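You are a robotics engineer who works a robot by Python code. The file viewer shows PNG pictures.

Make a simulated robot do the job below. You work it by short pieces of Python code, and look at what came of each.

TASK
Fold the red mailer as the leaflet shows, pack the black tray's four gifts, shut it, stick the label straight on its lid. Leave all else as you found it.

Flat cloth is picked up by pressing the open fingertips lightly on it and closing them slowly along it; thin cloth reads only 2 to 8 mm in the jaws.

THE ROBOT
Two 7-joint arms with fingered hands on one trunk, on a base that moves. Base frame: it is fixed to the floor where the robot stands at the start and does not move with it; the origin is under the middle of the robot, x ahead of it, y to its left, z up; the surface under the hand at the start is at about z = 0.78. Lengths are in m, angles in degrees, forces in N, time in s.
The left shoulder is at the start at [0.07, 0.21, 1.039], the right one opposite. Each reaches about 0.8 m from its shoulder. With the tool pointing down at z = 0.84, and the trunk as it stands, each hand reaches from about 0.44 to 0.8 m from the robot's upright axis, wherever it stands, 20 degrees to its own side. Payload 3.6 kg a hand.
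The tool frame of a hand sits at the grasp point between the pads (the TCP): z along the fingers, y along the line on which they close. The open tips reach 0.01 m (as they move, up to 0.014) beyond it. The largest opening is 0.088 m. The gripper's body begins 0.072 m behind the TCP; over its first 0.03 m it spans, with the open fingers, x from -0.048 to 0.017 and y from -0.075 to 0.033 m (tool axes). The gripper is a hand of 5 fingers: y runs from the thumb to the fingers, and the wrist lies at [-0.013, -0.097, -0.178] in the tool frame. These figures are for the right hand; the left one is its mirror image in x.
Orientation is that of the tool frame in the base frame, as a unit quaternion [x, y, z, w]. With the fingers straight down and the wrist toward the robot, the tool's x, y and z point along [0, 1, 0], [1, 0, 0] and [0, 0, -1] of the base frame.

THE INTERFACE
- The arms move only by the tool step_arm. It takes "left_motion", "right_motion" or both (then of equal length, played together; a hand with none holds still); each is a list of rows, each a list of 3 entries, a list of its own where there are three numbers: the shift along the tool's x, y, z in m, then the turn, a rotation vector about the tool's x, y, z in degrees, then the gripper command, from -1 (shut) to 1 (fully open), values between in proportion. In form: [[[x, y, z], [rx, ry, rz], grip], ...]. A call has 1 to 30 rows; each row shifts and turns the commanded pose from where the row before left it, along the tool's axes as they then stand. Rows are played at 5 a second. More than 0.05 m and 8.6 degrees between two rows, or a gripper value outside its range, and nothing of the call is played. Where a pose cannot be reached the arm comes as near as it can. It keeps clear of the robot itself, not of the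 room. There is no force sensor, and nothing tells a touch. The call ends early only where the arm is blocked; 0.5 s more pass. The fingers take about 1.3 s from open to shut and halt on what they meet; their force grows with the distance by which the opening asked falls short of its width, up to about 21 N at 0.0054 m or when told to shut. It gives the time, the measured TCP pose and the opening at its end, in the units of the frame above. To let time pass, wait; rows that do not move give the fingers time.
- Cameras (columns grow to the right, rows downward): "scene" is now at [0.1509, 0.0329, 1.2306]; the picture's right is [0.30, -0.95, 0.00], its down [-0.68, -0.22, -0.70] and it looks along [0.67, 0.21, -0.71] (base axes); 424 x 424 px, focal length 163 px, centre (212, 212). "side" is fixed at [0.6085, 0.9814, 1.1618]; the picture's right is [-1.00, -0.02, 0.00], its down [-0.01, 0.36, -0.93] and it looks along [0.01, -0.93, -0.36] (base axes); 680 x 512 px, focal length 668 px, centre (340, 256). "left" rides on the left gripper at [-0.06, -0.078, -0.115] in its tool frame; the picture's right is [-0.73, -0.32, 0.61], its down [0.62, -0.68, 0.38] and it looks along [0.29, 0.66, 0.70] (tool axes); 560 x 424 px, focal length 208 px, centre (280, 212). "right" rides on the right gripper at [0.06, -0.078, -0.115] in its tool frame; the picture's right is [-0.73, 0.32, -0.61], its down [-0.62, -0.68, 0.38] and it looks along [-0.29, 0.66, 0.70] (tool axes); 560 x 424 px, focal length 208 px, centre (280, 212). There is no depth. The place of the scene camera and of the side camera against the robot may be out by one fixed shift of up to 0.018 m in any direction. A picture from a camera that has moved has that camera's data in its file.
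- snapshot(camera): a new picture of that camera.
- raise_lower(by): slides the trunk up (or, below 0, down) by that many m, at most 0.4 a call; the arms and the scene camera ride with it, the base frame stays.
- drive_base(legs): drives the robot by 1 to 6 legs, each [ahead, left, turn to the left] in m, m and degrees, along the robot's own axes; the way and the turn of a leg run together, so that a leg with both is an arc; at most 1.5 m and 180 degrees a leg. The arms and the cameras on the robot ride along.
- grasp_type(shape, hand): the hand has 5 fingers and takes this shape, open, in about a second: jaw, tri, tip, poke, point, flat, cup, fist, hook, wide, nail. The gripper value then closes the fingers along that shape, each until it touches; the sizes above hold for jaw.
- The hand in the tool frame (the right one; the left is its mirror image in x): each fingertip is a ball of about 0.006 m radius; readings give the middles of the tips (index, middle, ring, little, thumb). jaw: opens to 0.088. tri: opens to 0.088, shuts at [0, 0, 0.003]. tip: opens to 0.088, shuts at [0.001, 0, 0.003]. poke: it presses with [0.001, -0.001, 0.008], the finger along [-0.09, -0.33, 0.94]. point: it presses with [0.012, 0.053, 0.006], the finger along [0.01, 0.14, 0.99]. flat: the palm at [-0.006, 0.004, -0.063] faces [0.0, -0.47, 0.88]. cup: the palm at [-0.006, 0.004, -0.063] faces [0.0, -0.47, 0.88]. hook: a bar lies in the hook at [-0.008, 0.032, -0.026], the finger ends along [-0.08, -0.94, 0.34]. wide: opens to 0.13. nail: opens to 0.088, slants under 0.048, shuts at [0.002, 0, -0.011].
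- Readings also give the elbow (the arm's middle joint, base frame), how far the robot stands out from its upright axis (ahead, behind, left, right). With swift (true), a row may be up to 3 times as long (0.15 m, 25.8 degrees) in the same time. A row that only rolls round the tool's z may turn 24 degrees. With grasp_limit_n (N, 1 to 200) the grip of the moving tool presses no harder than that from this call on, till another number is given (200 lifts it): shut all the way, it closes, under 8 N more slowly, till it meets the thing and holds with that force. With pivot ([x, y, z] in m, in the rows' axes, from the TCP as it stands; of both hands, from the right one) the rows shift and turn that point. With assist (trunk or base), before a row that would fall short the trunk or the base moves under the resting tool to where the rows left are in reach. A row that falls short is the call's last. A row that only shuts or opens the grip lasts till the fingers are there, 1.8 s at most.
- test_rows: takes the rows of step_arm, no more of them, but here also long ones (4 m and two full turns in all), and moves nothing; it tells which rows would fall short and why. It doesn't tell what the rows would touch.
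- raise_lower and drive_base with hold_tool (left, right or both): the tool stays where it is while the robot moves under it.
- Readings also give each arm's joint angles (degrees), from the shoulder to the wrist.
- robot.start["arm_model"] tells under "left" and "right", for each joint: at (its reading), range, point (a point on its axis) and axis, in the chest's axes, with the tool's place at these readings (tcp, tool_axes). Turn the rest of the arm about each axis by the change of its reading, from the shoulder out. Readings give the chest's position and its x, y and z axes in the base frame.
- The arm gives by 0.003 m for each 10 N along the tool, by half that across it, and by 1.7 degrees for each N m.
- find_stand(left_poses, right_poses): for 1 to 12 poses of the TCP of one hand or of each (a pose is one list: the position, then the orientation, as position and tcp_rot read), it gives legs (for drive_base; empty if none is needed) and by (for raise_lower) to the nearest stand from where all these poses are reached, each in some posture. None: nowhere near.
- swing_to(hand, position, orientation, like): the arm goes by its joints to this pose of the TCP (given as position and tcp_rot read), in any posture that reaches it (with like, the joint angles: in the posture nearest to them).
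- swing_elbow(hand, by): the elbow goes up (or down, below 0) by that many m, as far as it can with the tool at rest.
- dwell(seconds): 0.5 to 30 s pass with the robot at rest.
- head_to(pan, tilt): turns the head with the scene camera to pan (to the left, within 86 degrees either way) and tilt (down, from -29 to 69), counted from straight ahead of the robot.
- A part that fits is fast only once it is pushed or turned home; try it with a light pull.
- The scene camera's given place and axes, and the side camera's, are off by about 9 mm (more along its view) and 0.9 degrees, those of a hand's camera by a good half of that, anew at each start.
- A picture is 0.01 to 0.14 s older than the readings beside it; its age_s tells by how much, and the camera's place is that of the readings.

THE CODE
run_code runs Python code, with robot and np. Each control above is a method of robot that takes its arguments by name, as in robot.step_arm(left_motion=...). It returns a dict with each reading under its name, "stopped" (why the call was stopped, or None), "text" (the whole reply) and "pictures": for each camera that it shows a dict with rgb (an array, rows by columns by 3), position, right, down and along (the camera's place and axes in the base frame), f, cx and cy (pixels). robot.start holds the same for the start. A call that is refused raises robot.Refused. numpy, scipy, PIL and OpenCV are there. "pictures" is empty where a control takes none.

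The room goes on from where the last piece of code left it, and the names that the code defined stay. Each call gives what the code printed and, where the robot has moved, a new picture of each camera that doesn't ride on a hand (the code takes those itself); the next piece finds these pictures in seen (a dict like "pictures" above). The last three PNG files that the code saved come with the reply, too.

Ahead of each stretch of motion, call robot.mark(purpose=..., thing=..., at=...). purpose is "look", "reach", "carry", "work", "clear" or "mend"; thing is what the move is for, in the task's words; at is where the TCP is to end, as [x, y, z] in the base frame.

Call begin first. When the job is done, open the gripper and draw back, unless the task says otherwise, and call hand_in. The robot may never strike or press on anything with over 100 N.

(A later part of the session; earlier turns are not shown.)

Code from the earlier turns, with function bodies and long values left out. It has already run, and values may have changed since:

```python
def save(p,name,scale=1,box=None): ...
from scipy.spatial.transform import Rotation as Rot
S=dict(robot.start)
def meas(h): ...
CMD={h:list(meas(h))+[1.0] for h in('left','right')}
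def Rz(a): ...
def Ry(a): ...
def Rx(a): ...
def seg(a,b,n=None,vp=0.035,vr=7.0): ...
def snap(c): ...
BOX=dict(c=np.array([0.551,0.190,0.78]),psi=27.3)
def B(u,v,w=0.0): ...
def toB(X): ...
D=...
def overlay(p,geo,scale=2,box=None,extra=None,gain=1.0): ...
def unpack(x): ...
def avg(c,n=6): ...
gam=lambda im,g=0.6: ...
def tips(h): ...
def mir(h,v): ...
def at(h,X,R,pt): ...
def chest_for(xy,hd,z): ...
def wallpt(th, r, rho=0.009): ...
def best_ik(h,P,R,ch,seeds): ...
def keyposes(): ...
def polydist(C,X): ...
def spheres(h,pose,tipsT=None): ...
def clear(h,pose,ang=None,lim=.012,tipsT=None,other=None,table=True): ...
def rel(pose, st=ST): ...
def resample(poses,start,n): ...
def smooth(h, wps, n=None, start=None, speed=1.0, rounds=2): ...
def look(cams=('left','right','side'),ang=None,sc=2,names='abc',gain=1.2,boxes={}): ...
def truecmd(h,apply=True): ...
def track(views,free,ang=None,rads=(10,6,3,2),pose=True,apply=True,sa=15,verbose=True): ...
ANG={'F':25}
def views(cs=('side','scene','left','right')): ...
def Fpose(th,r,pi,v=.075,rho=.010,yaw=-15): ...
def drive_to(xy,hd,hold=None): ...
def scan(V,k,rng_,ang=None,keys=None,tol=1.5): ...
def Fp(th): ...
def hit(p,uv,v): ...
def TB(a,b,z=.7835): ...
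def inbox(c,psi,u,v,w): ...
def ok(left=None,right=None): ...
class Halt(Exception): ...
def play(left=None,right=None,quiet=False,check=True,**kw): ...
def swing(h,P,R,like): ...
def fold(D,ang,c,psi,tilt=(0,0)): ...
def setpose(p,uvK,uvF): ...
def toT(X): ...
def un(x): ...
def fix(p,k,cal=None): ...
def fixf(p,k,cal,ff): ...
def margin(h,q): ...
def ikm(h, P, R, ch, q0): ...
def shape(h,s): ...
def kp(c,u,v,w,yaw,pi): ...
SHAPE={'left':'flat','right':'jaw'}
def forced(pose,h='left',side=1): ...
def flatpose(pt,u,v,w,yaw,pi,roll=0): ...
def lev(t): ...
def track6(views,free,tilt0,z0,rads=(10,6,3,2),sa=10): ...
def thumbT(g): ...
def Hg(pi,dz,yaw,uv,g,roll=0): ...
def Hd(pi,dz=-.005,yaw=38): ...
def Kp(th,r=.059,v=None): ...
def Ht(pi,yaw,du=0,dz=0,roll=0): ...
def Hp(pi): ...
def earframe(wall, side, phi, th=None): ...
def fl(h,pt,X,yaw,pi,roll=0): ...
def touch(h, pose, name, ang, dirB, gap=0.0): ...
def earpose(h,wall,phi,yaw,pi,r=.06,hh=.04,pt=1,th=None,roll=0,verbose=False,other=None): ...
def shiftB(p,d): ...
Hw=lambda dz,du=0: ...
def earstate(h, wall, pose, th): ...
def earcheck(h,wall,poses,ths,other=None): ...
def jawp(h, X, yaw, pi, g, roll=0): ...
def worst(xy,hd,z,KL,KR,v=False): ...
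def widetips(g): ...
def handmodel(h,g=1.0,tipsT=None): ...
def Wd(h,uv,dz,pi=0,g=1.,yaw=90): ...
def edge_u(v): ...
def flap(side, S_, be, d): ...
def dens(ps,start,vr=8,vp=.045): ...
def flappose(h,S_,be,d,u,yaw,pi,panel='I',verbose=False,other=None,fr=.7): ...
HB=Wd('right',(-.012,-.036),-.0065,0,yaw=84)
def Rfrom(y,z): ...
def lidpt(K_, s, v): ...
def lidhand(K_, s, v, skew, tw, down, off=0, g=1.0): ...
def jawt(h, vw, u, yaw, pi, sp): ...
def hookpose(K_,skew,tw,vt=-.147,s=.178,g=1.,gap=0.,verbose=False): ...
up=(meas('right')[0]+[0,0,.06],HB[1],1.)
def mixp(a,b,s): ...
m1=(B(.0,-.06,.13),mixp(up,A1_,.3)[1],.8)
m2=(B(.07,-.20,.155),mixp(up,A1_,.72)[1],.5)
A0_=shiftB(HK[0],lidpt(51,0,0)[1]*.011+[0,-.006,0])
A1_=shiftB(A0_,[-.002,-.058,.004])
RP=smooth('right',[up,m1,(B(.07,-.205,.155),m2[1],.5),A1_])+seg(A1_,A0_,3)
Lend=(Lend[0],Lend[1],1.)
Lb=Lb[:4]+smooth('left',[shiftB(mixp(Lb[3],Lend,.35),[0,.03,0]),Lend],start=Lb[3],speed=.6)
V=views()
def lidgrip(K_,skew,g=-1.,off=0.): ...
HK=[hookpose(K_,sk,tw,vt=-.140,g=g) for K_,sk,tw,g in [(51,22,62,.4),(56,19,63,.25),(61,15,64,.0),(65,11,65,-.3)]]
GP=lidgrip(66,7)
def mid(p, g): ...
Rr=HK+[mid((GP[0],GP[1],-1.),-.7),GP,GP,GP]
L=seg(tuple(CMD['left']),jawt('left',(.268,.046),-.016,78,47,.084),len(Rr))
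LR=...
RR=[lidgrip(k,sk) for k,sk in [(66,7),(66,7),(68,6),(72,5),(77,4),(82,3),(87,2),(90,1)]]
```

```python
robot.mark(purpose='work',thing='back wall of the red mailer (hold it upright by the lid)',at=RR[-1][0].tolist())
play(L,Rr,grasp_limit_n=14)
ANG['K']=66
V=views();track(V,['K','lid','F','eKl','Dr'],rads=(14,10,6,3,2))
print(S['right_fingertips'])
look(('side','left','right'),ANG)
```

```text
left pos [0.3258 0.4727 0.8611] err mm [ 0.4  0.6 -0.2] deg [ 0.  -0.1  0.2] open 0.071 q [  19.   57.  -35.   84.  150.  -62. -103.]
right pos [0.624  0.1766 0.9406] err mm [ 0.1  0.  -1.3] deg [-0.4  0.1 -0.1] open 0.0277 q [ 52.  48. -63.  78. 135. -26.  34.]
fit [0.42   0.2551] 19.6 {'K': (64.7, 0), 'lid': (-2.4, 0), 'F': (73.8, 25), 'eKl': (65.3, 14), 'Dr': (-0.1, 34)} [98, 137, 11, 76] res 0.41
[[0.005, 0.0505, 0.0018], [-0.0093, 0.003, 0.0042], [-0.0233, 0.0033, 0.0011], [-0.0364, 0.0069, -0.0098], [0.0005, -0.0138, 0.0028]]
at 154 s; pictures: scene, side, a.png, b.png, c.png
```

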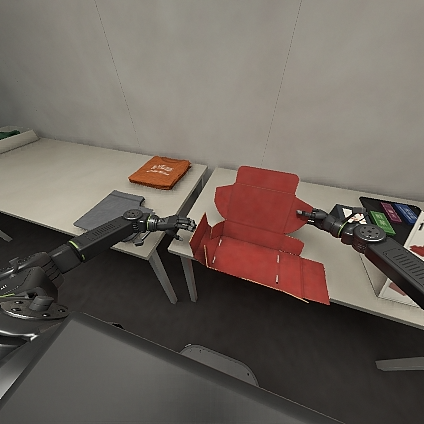

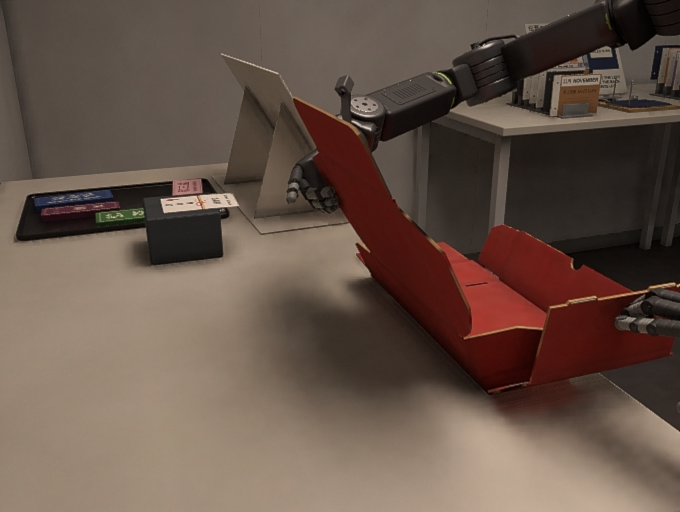

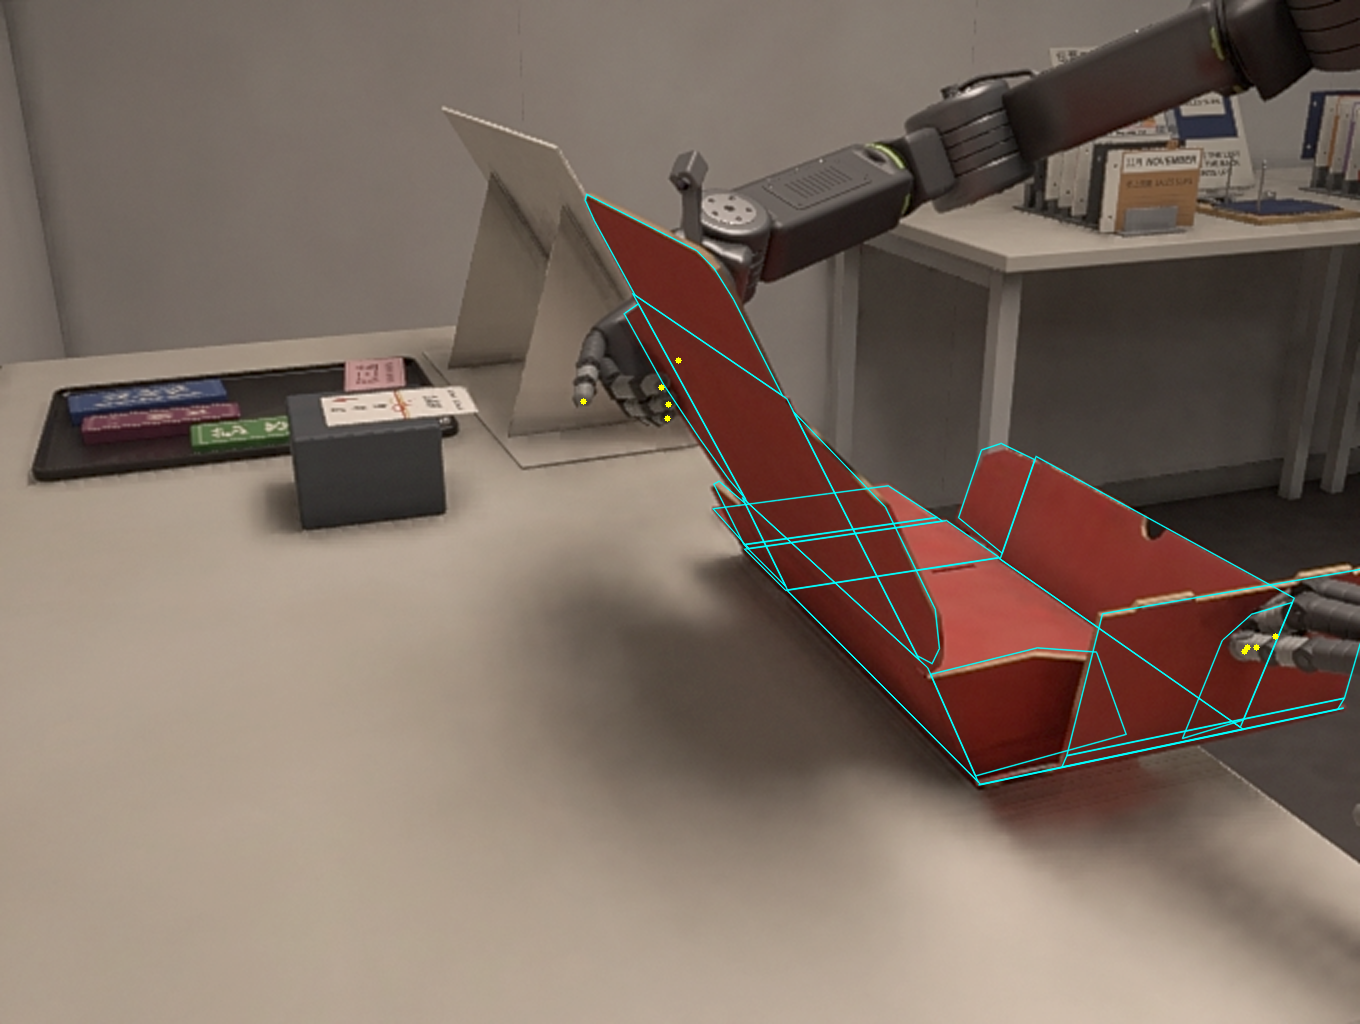

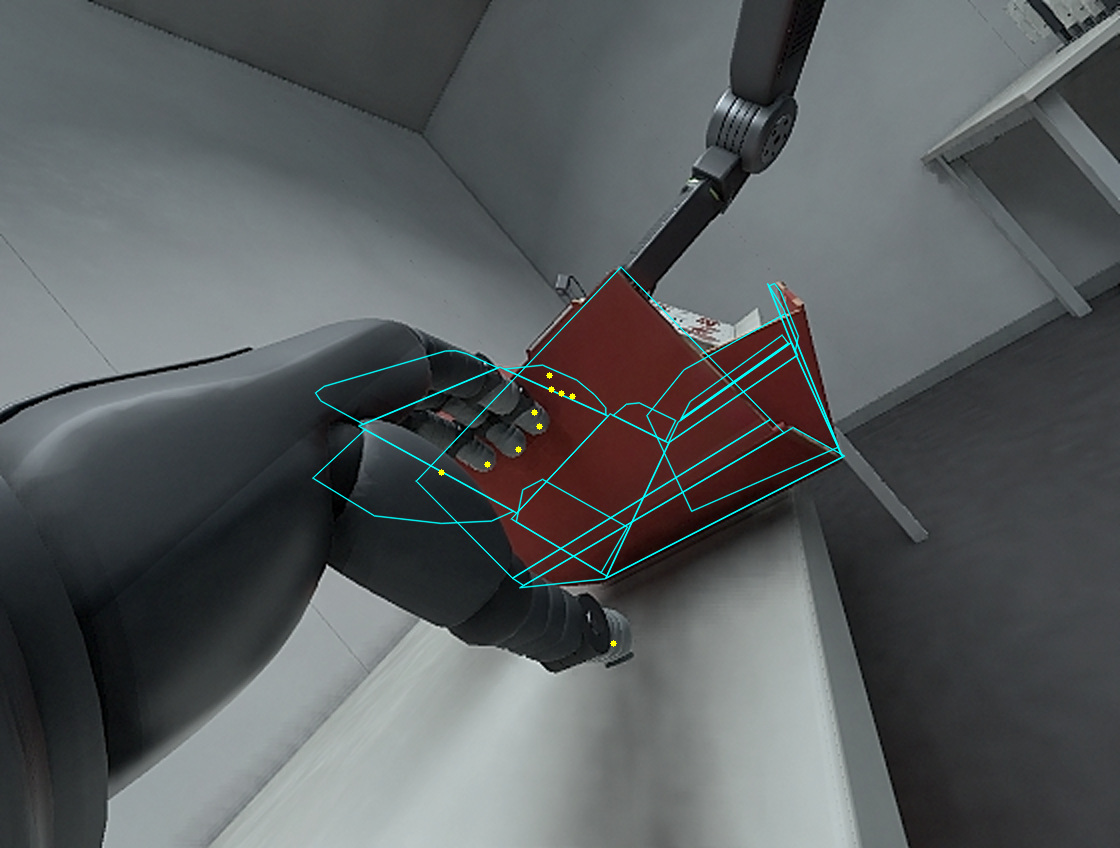

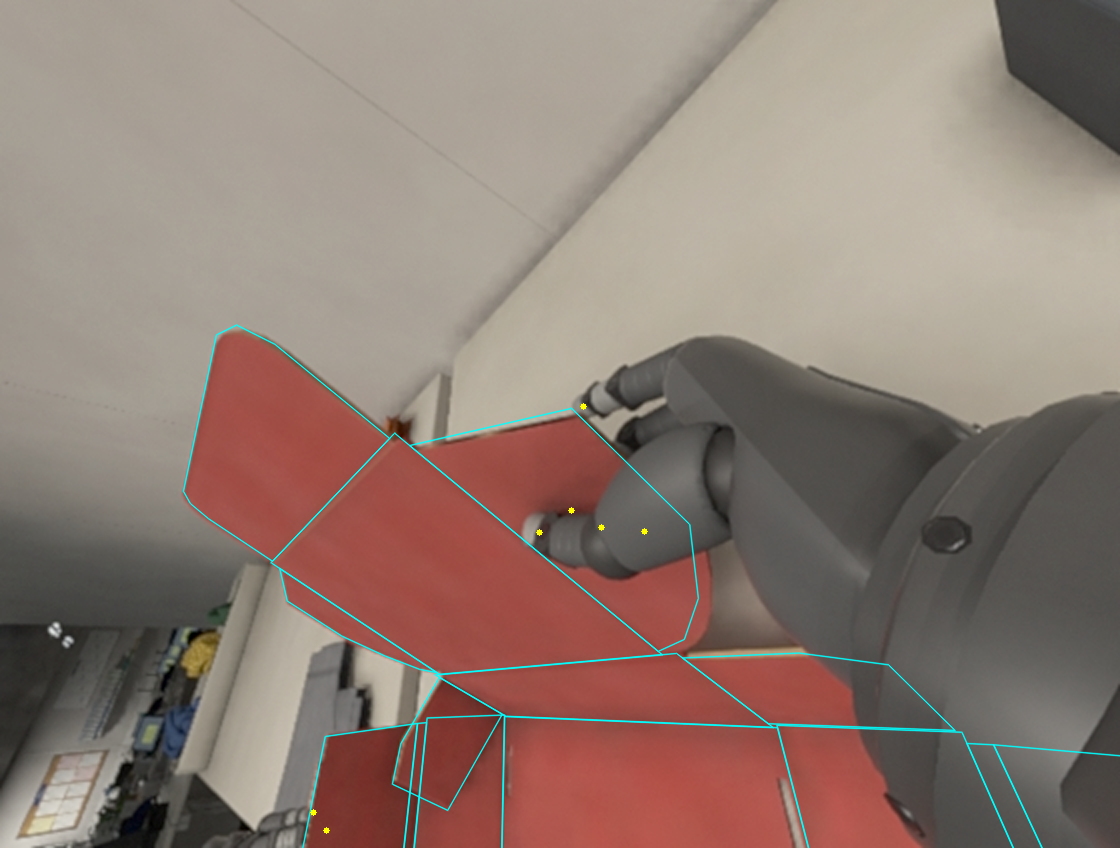

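```python
P,R,g=CMD['right']
robot.mark(purpose='mend',thing='lid of the red mailer',at=P.tolist())
play(None,[(P,R,-.78),(P,R,-1.)])
print(S['right_fingertips'],S['right_opening'])
V=views();track(V,['K','lid','F','eKl','Dr'],rads=(10,6,3,2))
```

```text
right pos [0.624  0.1766 0.9406] err mm [ 0.1  0.  -1.3] deg [-0.2  0.  -0.1] open 0.0221 q [ 52.  48. -63.  78. 135. -26.  34.]
[[0.0049, 0.0366, 0.0063], [-0.0103, 0.0042, 0.0036], [-0.0234, 0.0202, 0.0004], [-0.0351, 0.0209, -0.0102], [0.0003, -0.0053, 0.0012]] 0.0221
fit [0.4155 0.2522] 17.7 {'K': (60.2, 0), 'lid': (-1.8, 0), 'F': (67.3, 40), 'eKl': (61.2, 14), 'Dr': (-0.2, 33)} [64, 131, 32, 77] res 0.51
at 155 s; pictures: scene, side
```

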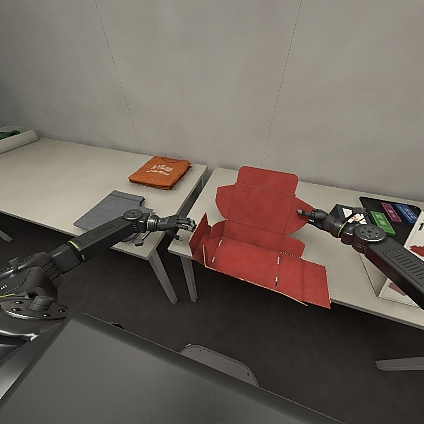

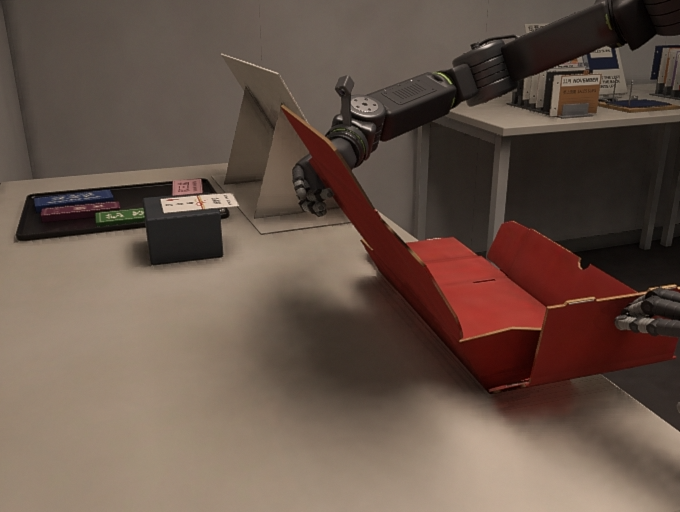

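```python
r=robot.snapshot(camera='right');print(r['text'][:1500])
V=views()
x,geo=track6(V,['K','lid','F','Dr'],(0,0),.7835,rads=(12,8,5,3,2))
for c,n in zip(('side','right','scene'),'abc'):
    p=fix(snap(c),c);q=dict(p);q['rgb']=gam(p['rgb'],.75);save(overlay(q,geo,2 if c!='scene' else 6,None if c!='scene' else (150,150,370,330),extra=tips('right')),n+'.png')
```

```text
taken
[0.4157 0.2532 0.784 ] [17.9 -1.1  0.7 61.6 -2.6 66.4 -0.5] [69, 131, 24, 83] 0.23
at 155 s; pictures: a.png, b.png, c.png
```

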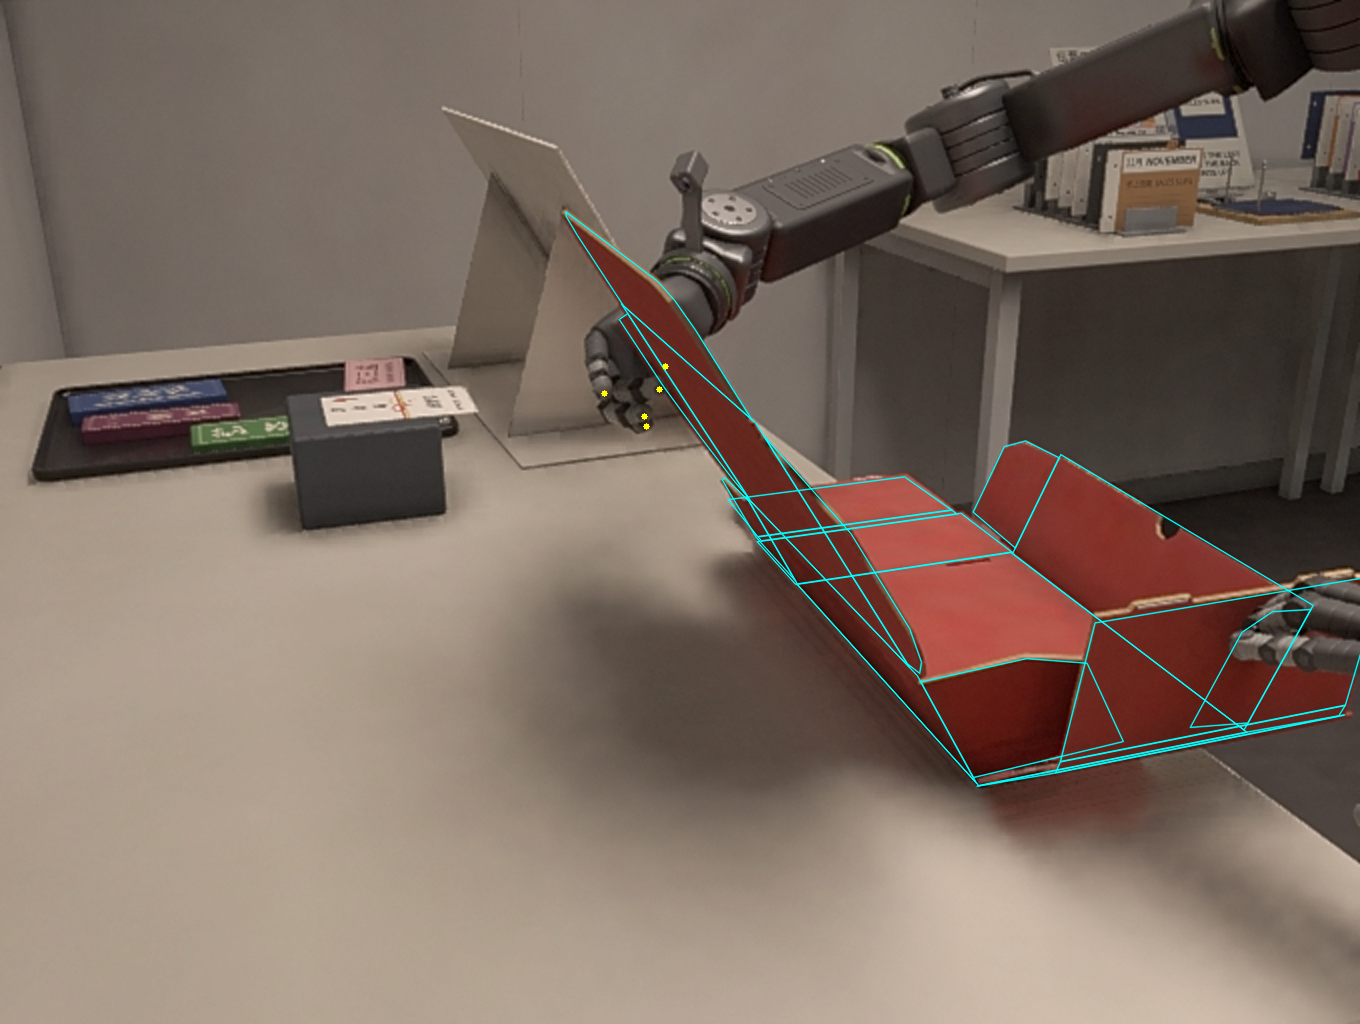

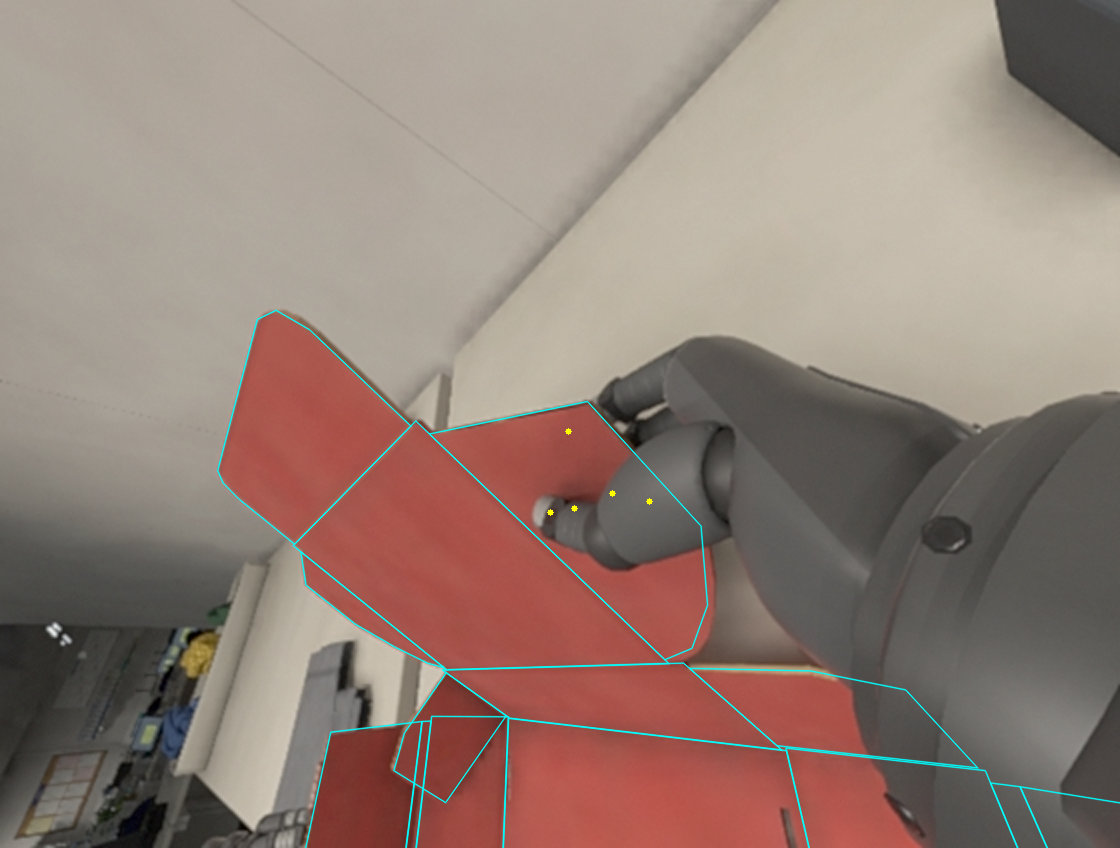

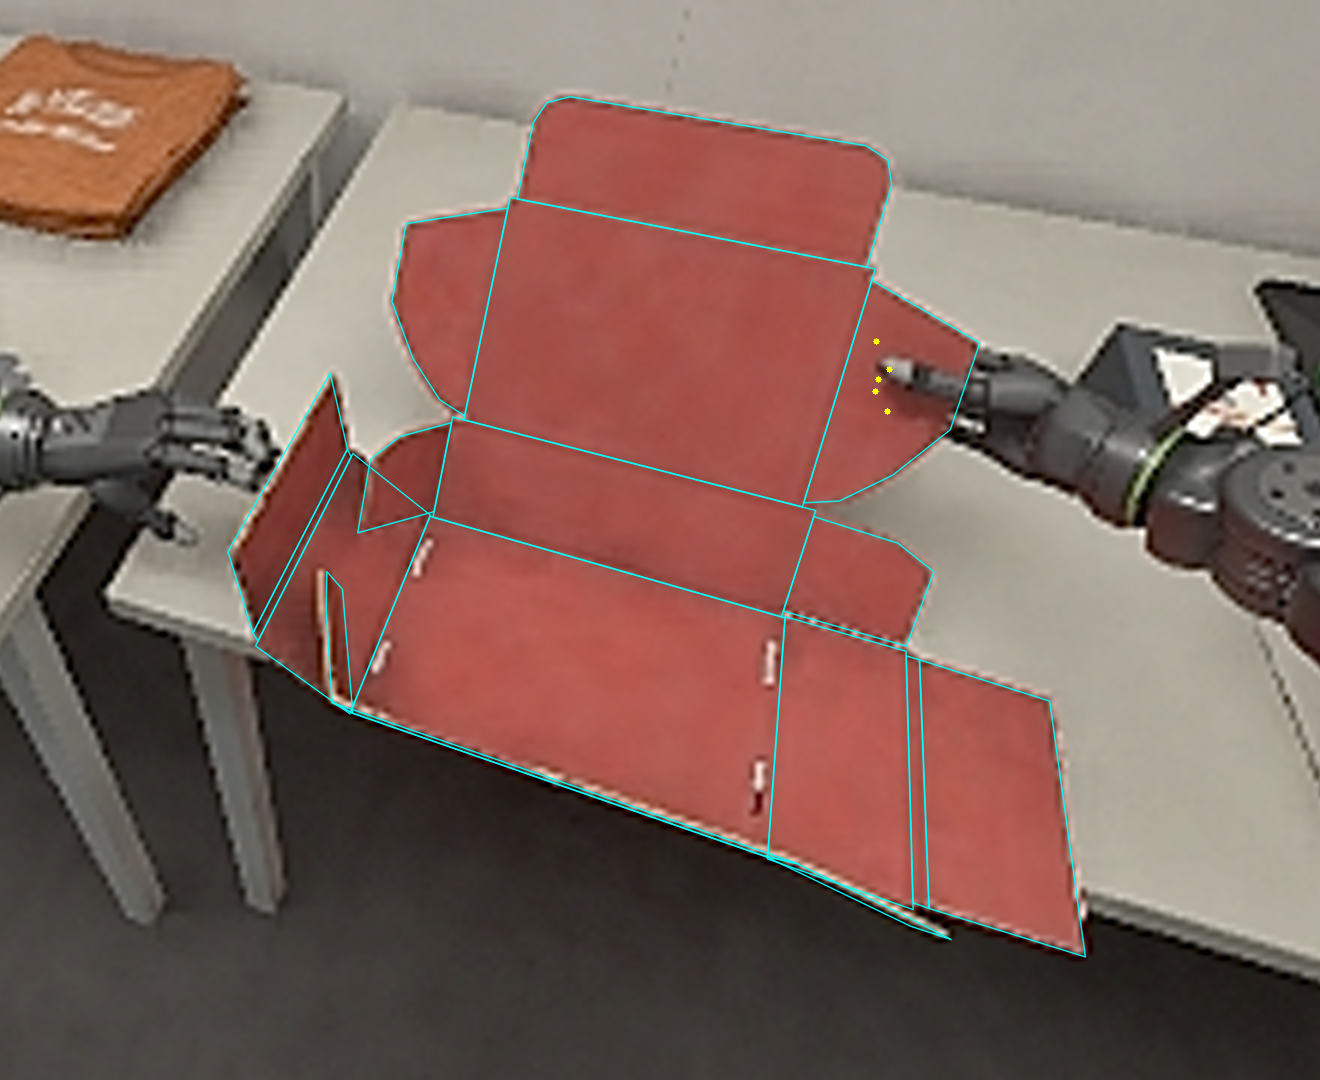

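```python
Tt=tips('right');pc=(Tt[1]+Tt[4])/2;R6=Rz(x[3])@Rx(x[4])@Ry(x[5]);pb=R6.T@(pc-x[:3]);print(pb,np.hypot(pb[0]-D['b'],pb[2]),np.degrees(np.arctan2(pb[2],pb[0]-D['b'])))
BOX['c'][:2]=x[:2];BOX['psi']=x[3];ANG.update(K=60,lid=-1,F=68,Dr=0,eKl=63)
PT=meas('right')[1].T@(pc-meas('right')[0]);print(PT)
s0=np.hypot(pb[0]-D['b'],pb[2]);v0=pb[1]
def lidgrip(K_,skew,tw,ds=0.):
    R=lidhand(K_,s0,v0,skew,tw,0)[1];X=lidpt(K_,s0+ds,v0)[0];return (B(*X)-R@PT,R,-1.)
print(np.degrees(Rot.from_matrix(CMD['right'][1].T@lidgrip(60,10,66)[1]).as_rotvec()),CMD['right'][0]-lidgrip(60,10,66)[0])
RR=[lidgrip(*a) for a in [(60,10,73,0),(60,9,80,0),(62,8,87,0),(65,7,93,0),(69,6,98,0),(73,5,102,-.0005),(77,4,106,-.001),(81,3,109,-.0015),(85,2,112,-.002),(88,1,114,-.002),(89.5,1,115,-.002)]]
LR=[jawt('left',vw,u,yaw,pi,sp) for vw,u,yaw,pi,sp in [((.262,.047),-.006,79,47,.083),((.250,.048),-.006,80,47,.082),((.232,.051),-.006,81,47,.081),((.214,.055),-.006,82,47,.08),((.196,.057),-.006,83,47,.08),((.178,.058),-.006,85,47,.08),((.162,.056),-.006,86,46,.08),((.151,.055),-.006,88,43,.08),((.142,.054),-.005,89,39,.08),((.137,.053),-.005,90,35,.08),((.1355,.052),-.005,90,32,.08)]]
print(toB(tips('left')[4]),toB(tips('left')[1]))
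print(ok(LR,RR))
for p,k in zip(RR[::2],(60,62,69,77,85,89.5)): print(clear('right',p,dict(ANG,K=k,lid=0),lim=.004))
for p,k in zip(LR[::2],(60,62,69,77,85,89.5)): print([c for c in clear('left',p,dict(ANG,K=k,lid=0),lim=.015) if c[:2] in('Dl','li','K~','ta')])
```

```text
[ 0.17052047 -0.13737074  0.15157765] 0.17573961427727922 59.59989121646538
[-0.005   -0.00055  0.0024 ]
[-7.09689431  1.80490015  0.26974413] [0.0020179  0.00387502 0.00173659]
[-0.02621157  0.26160437  0.0438901 ] [-0.00164125  0.20891036  0.10360829]
OK
['Dr~it -4']
['Dr~it -7']
['Dr~it -7']
['Dr~it -7']
['Dr~it -7']
['Dr~it -7']
[]
[]
[]
[]
[]
[]
at 155 s; pictures: scene, side
```

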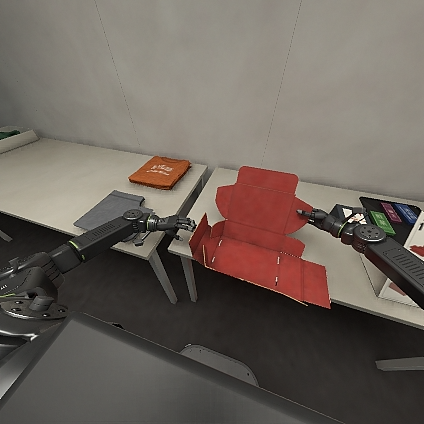

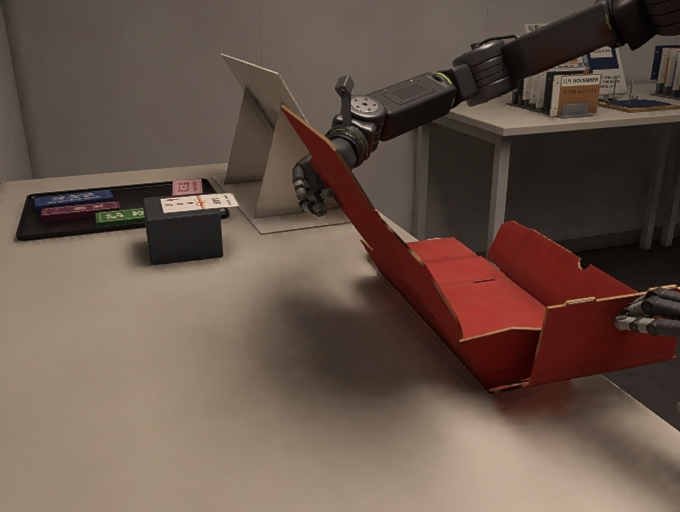

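```python
RR=[lidgrip(*a) for a in [(60,3,73,0),(60,3,80,0),(62,3,87,0),(65,3,93,0),(69,3,98,0),(73,3,102,-.0005),(77,2,106,-.001),(81,2,109,-.0015)]]
robot.mark(purpose='work',thing='left side wall and back wall of the red mailer',at=LR[-1][0].tolist())
play(dens(LR[:7],CMD['left']),RR[:7],grasp_limit_n=7)
ANG.update(K=77,Sl=65,Rl=55,Il=25,eKl=80,eFl=75)
print(S['right_fingertips'])
V=views();x,geo=track6(V,['K','lid','F','Sl','Il'],(0,0),.7835,rads=(14,10,6,3,2))
for c,n in zip(('side','left','right'),'abc'):
    p=fix(snap(c),c);q=dict(p);q['rgb']=gam(p['rgb'],.7);save(overlay(q,geo,2,None,extra=np.r_[tips('right'),tips('left')]),n+'.png')
```

```text
left pos [0.3712 0.3813 0.8698] err mm [0.9 0.7 0.4] deg [ 0.2 -0.4  0.1] open 0.0687 q [ 32.  46. -44.  84. 139. -64. -95.]
right pos [0.5732 0.1582 0.959 ] err mm [0.4 1.3 0.3] deg [-0.3  0.2  0.1] open 0.0229 q [ 20.  34. -19.  84. 138. -37. -19.]
[[0.0052, 0.0404, 0.0054], [-0.0074, 0.0007, 0.0025], [-0.0234, 0.0202, 0.0004], [-0.0351, 0.0209, -0.0102], [0.002, -0.006, 0.0022]]
[0.4056 0.2481 0.7847] [17.8 -0.9  0.5 74.2  0.6 65.4 65.8 24.7] [78, 144, 48, 71] 0.21
at 157 s; pictures: scene, side, a.png, b.png, c.png
```

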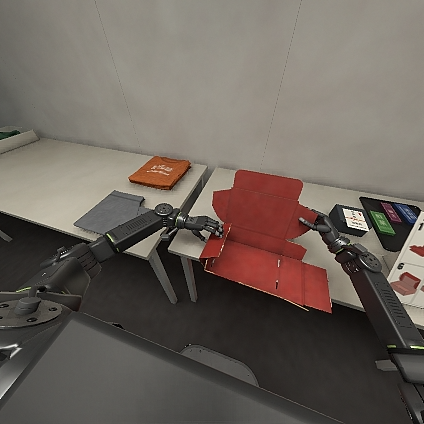

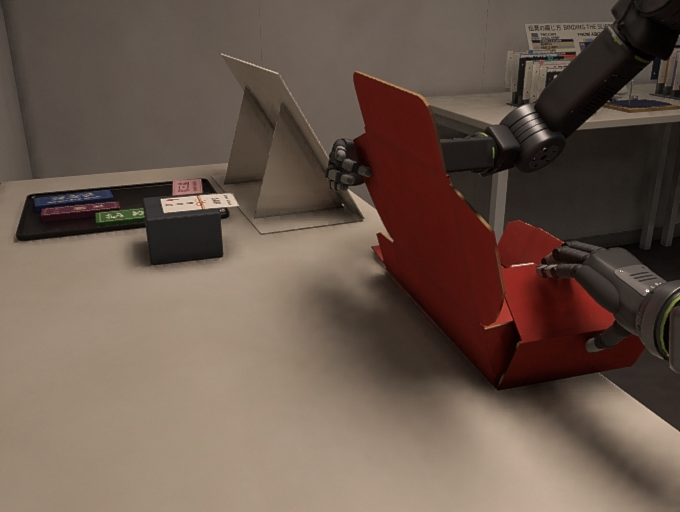

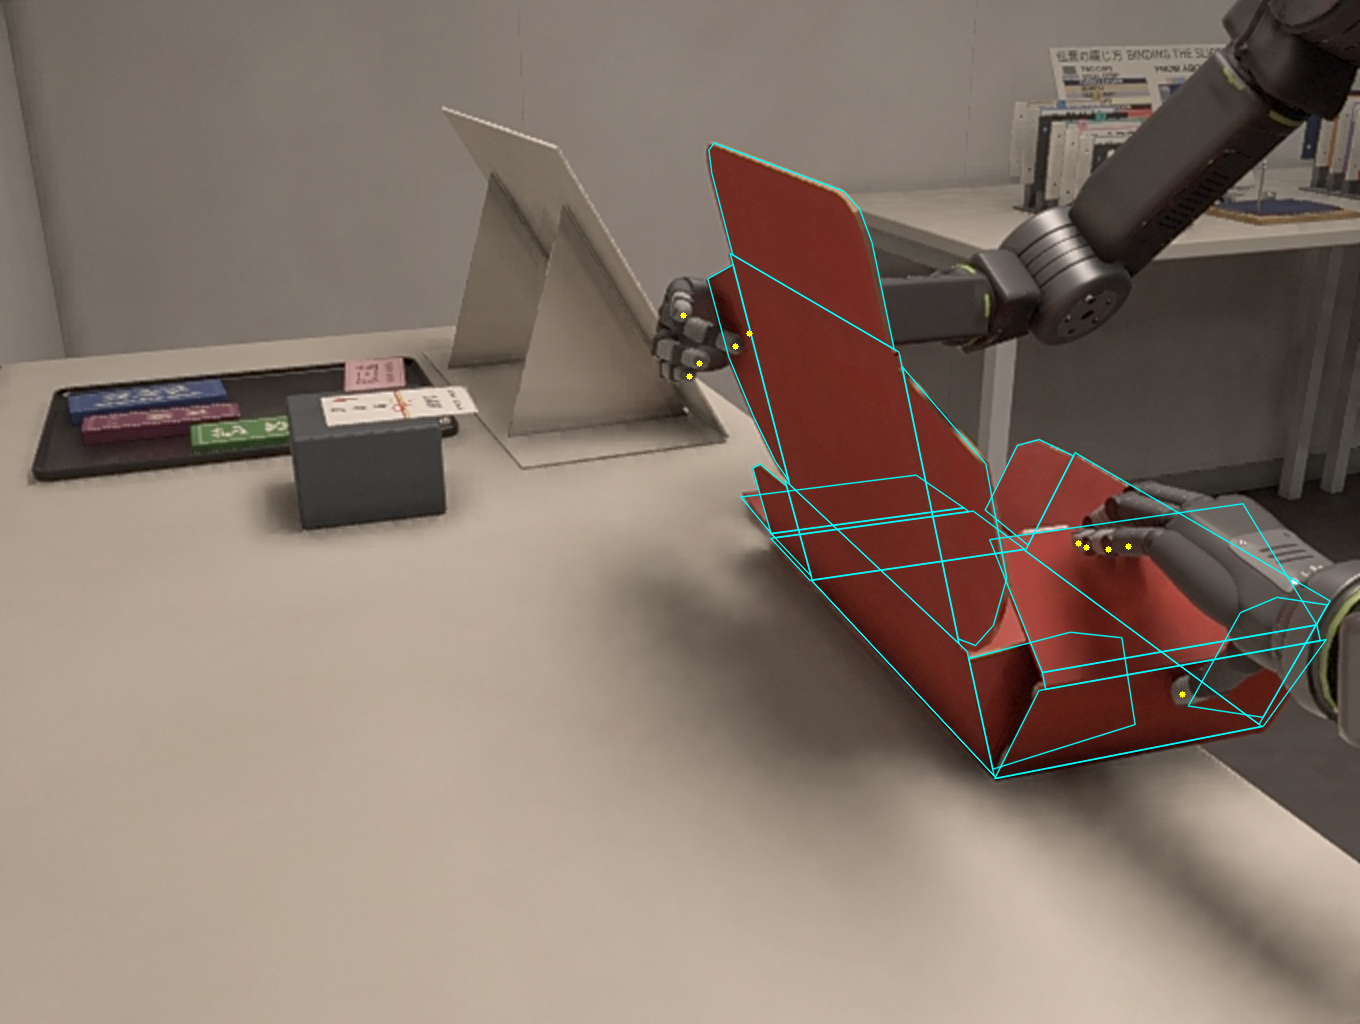

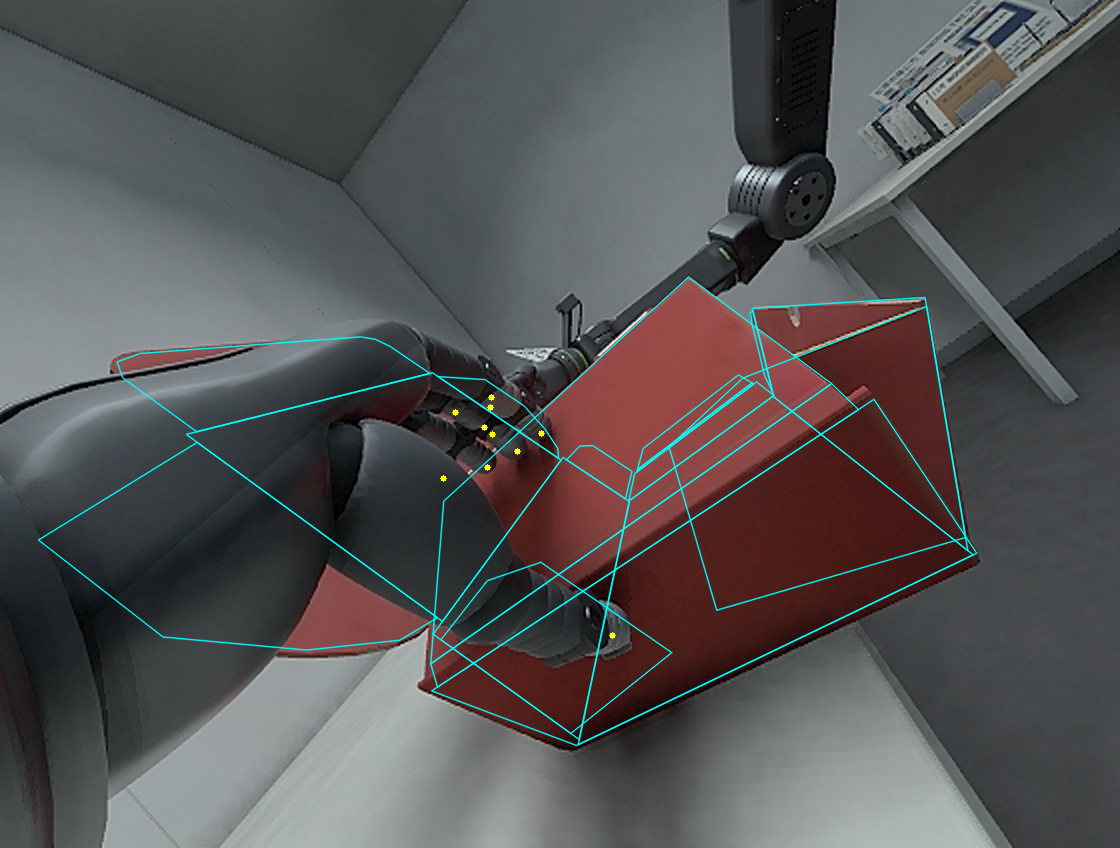

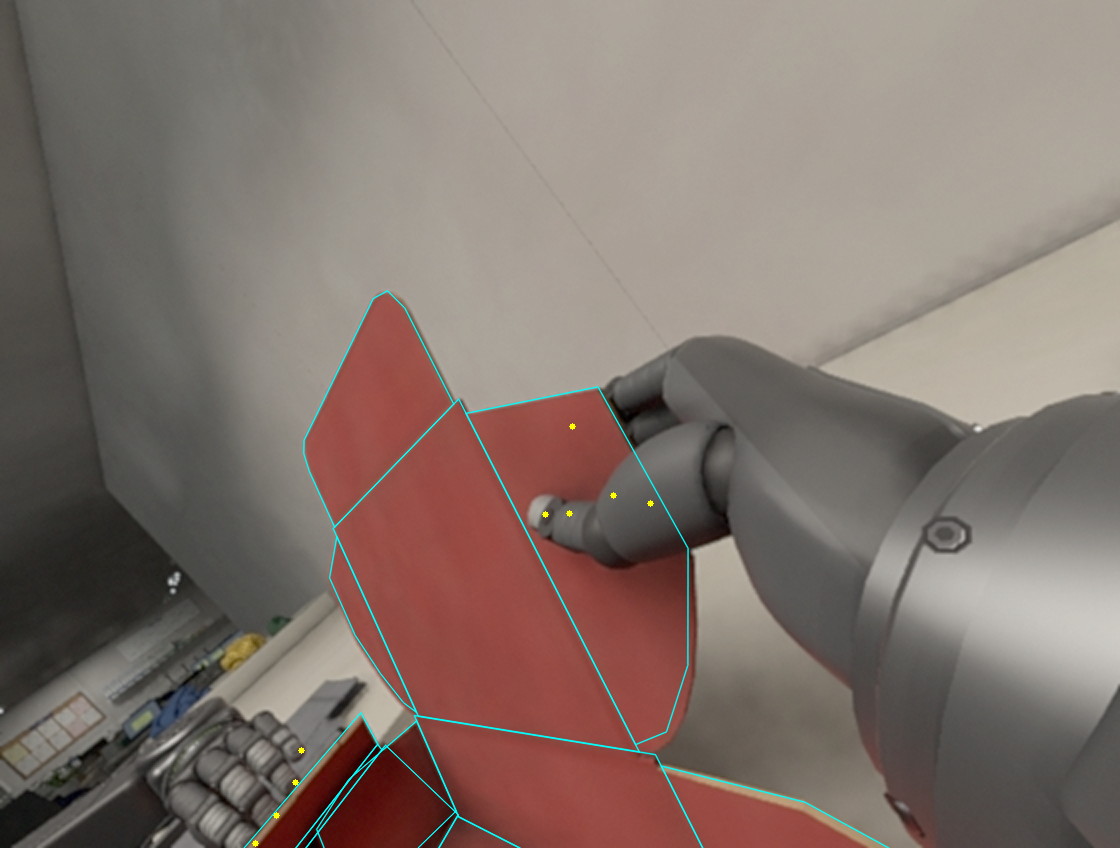

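```python
def pinchpt(x):
    Tt=tips('right');pc=(Tt[1]+Tt[4])/2;R6=Rz(x[3])@Rx(x[4])@Ry(x[5]);pb=R6.T@(pc-x[:3])
    return meas('right')[1].T@(pc-meas('right')[0]),np.hypot(pb[0]-D['b'],pb[2]),pb[1],np.degrees(np.arctan2(pb[2],pb[0]-D['b'])),pc
PT,s0,v0,k0,pc=pinchpt(x);BOX['c'][:2]=x[:2];BOX['psi']=x[3]
print(PT,s0,v0,k0,toB(pc),toT(BOX['c']),toB(tips('left')[4]),toB(tips('left')[1]))
ANG.update(K=74,lid=0,F=66,Sl=66,Rl=55,Il=25)
RR=[lidgrip(*a) for a in [(75,2,107,-.0005),(79,2,109,-.001),(83,2,111,-.0015),(86.5,1,113,-.002),(89,1,114,-.002),(89,1,114,-.002)]]
print(CMD['right'][0]-RR[0][0])
LR=[jawt('left',vw,u,yaw,pi,sp) for vw,u,yaw,pi,sp in [((.158,.056),.005,86,45,.08),((.151,.055),.005,87,43,.08),((.144,.054),.005,88,40,.08),((.139,.053),.005,89,37,.08),((.136,.052),.005,90,34,.08),((.1355,.051),.005,90,31,.08)]]
print(ok(LR,RR))
play(LR,RR)
ANG.update(K=89,Sl=88,Rl=60,Il=27,eKl=90,eFl=100)
print(S['right_fingertips'])
V=views();x,geo=track6(V,['K','lid','F','Sl','Il'],(0,0),.7835,rads=(14,10,6,3,2))
def show(geo,cams=('side','left','right'),boxes={},gm=.7):
    for c,n in zip(cams,'abc'):
        p=fix(avg(c,3),c);q=dict(p);q['rgb']=gam(p['rgb'],gm);bx=boxes.get(c);s=2 if bx is None else min(1300/(bx[2]-bx[0]),1100/(bx[3]-bx[1]))
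        save(overlay(q,geo,s,bx,extra=np.r_[tips('right'),tips('left')]),n+'.png')
show(geo)
```

```text
[-0.0027  -0.00265  0.00235] 0.17632462970634571 -0.13725885895717516 74.46089198911649 [ 0.1302479  -0.13446165  0.17219698] [ 0.04  -0.316] [0.00597493 0.16316564 0.05486605] [0.01850431 0.10871221 0.11212937]
[0.00177416 0.00238731 0.00202987]
OK
left pos [0.3781 0.3486 0.8578] err mm [-1.1  2.1  1.3] deg [-0.  -0.2  0.5] open 0.0629 q [ 41.  45. -54.  90. 124. -59. -80.]
right pos [0.5289 0.141  0.9613] err mm [-1.3 -0.5 -0. ] deg [0.1 0.1 0. ] open 0.0229 q [ 11.  32. -12.  91. 139. -41. -28.]
[[0.0052, 0.0404, 0.0054], [-0.0074, 0.0007, 0.0025], [-0.0234, 0.0202, 0.0004], [-0.0351, 0.0209, -0.0102], [0.0004, -0.0067, 0.0025]]
[0.4023 0.2477 0.7833] [17.5 -0.1  0.6 87.4  1.4 72.  90.1 19.9] [61, 126, 61, 77] 0.33
at 159 s; pictures: scene, side, a.png, b.png, c.png
```

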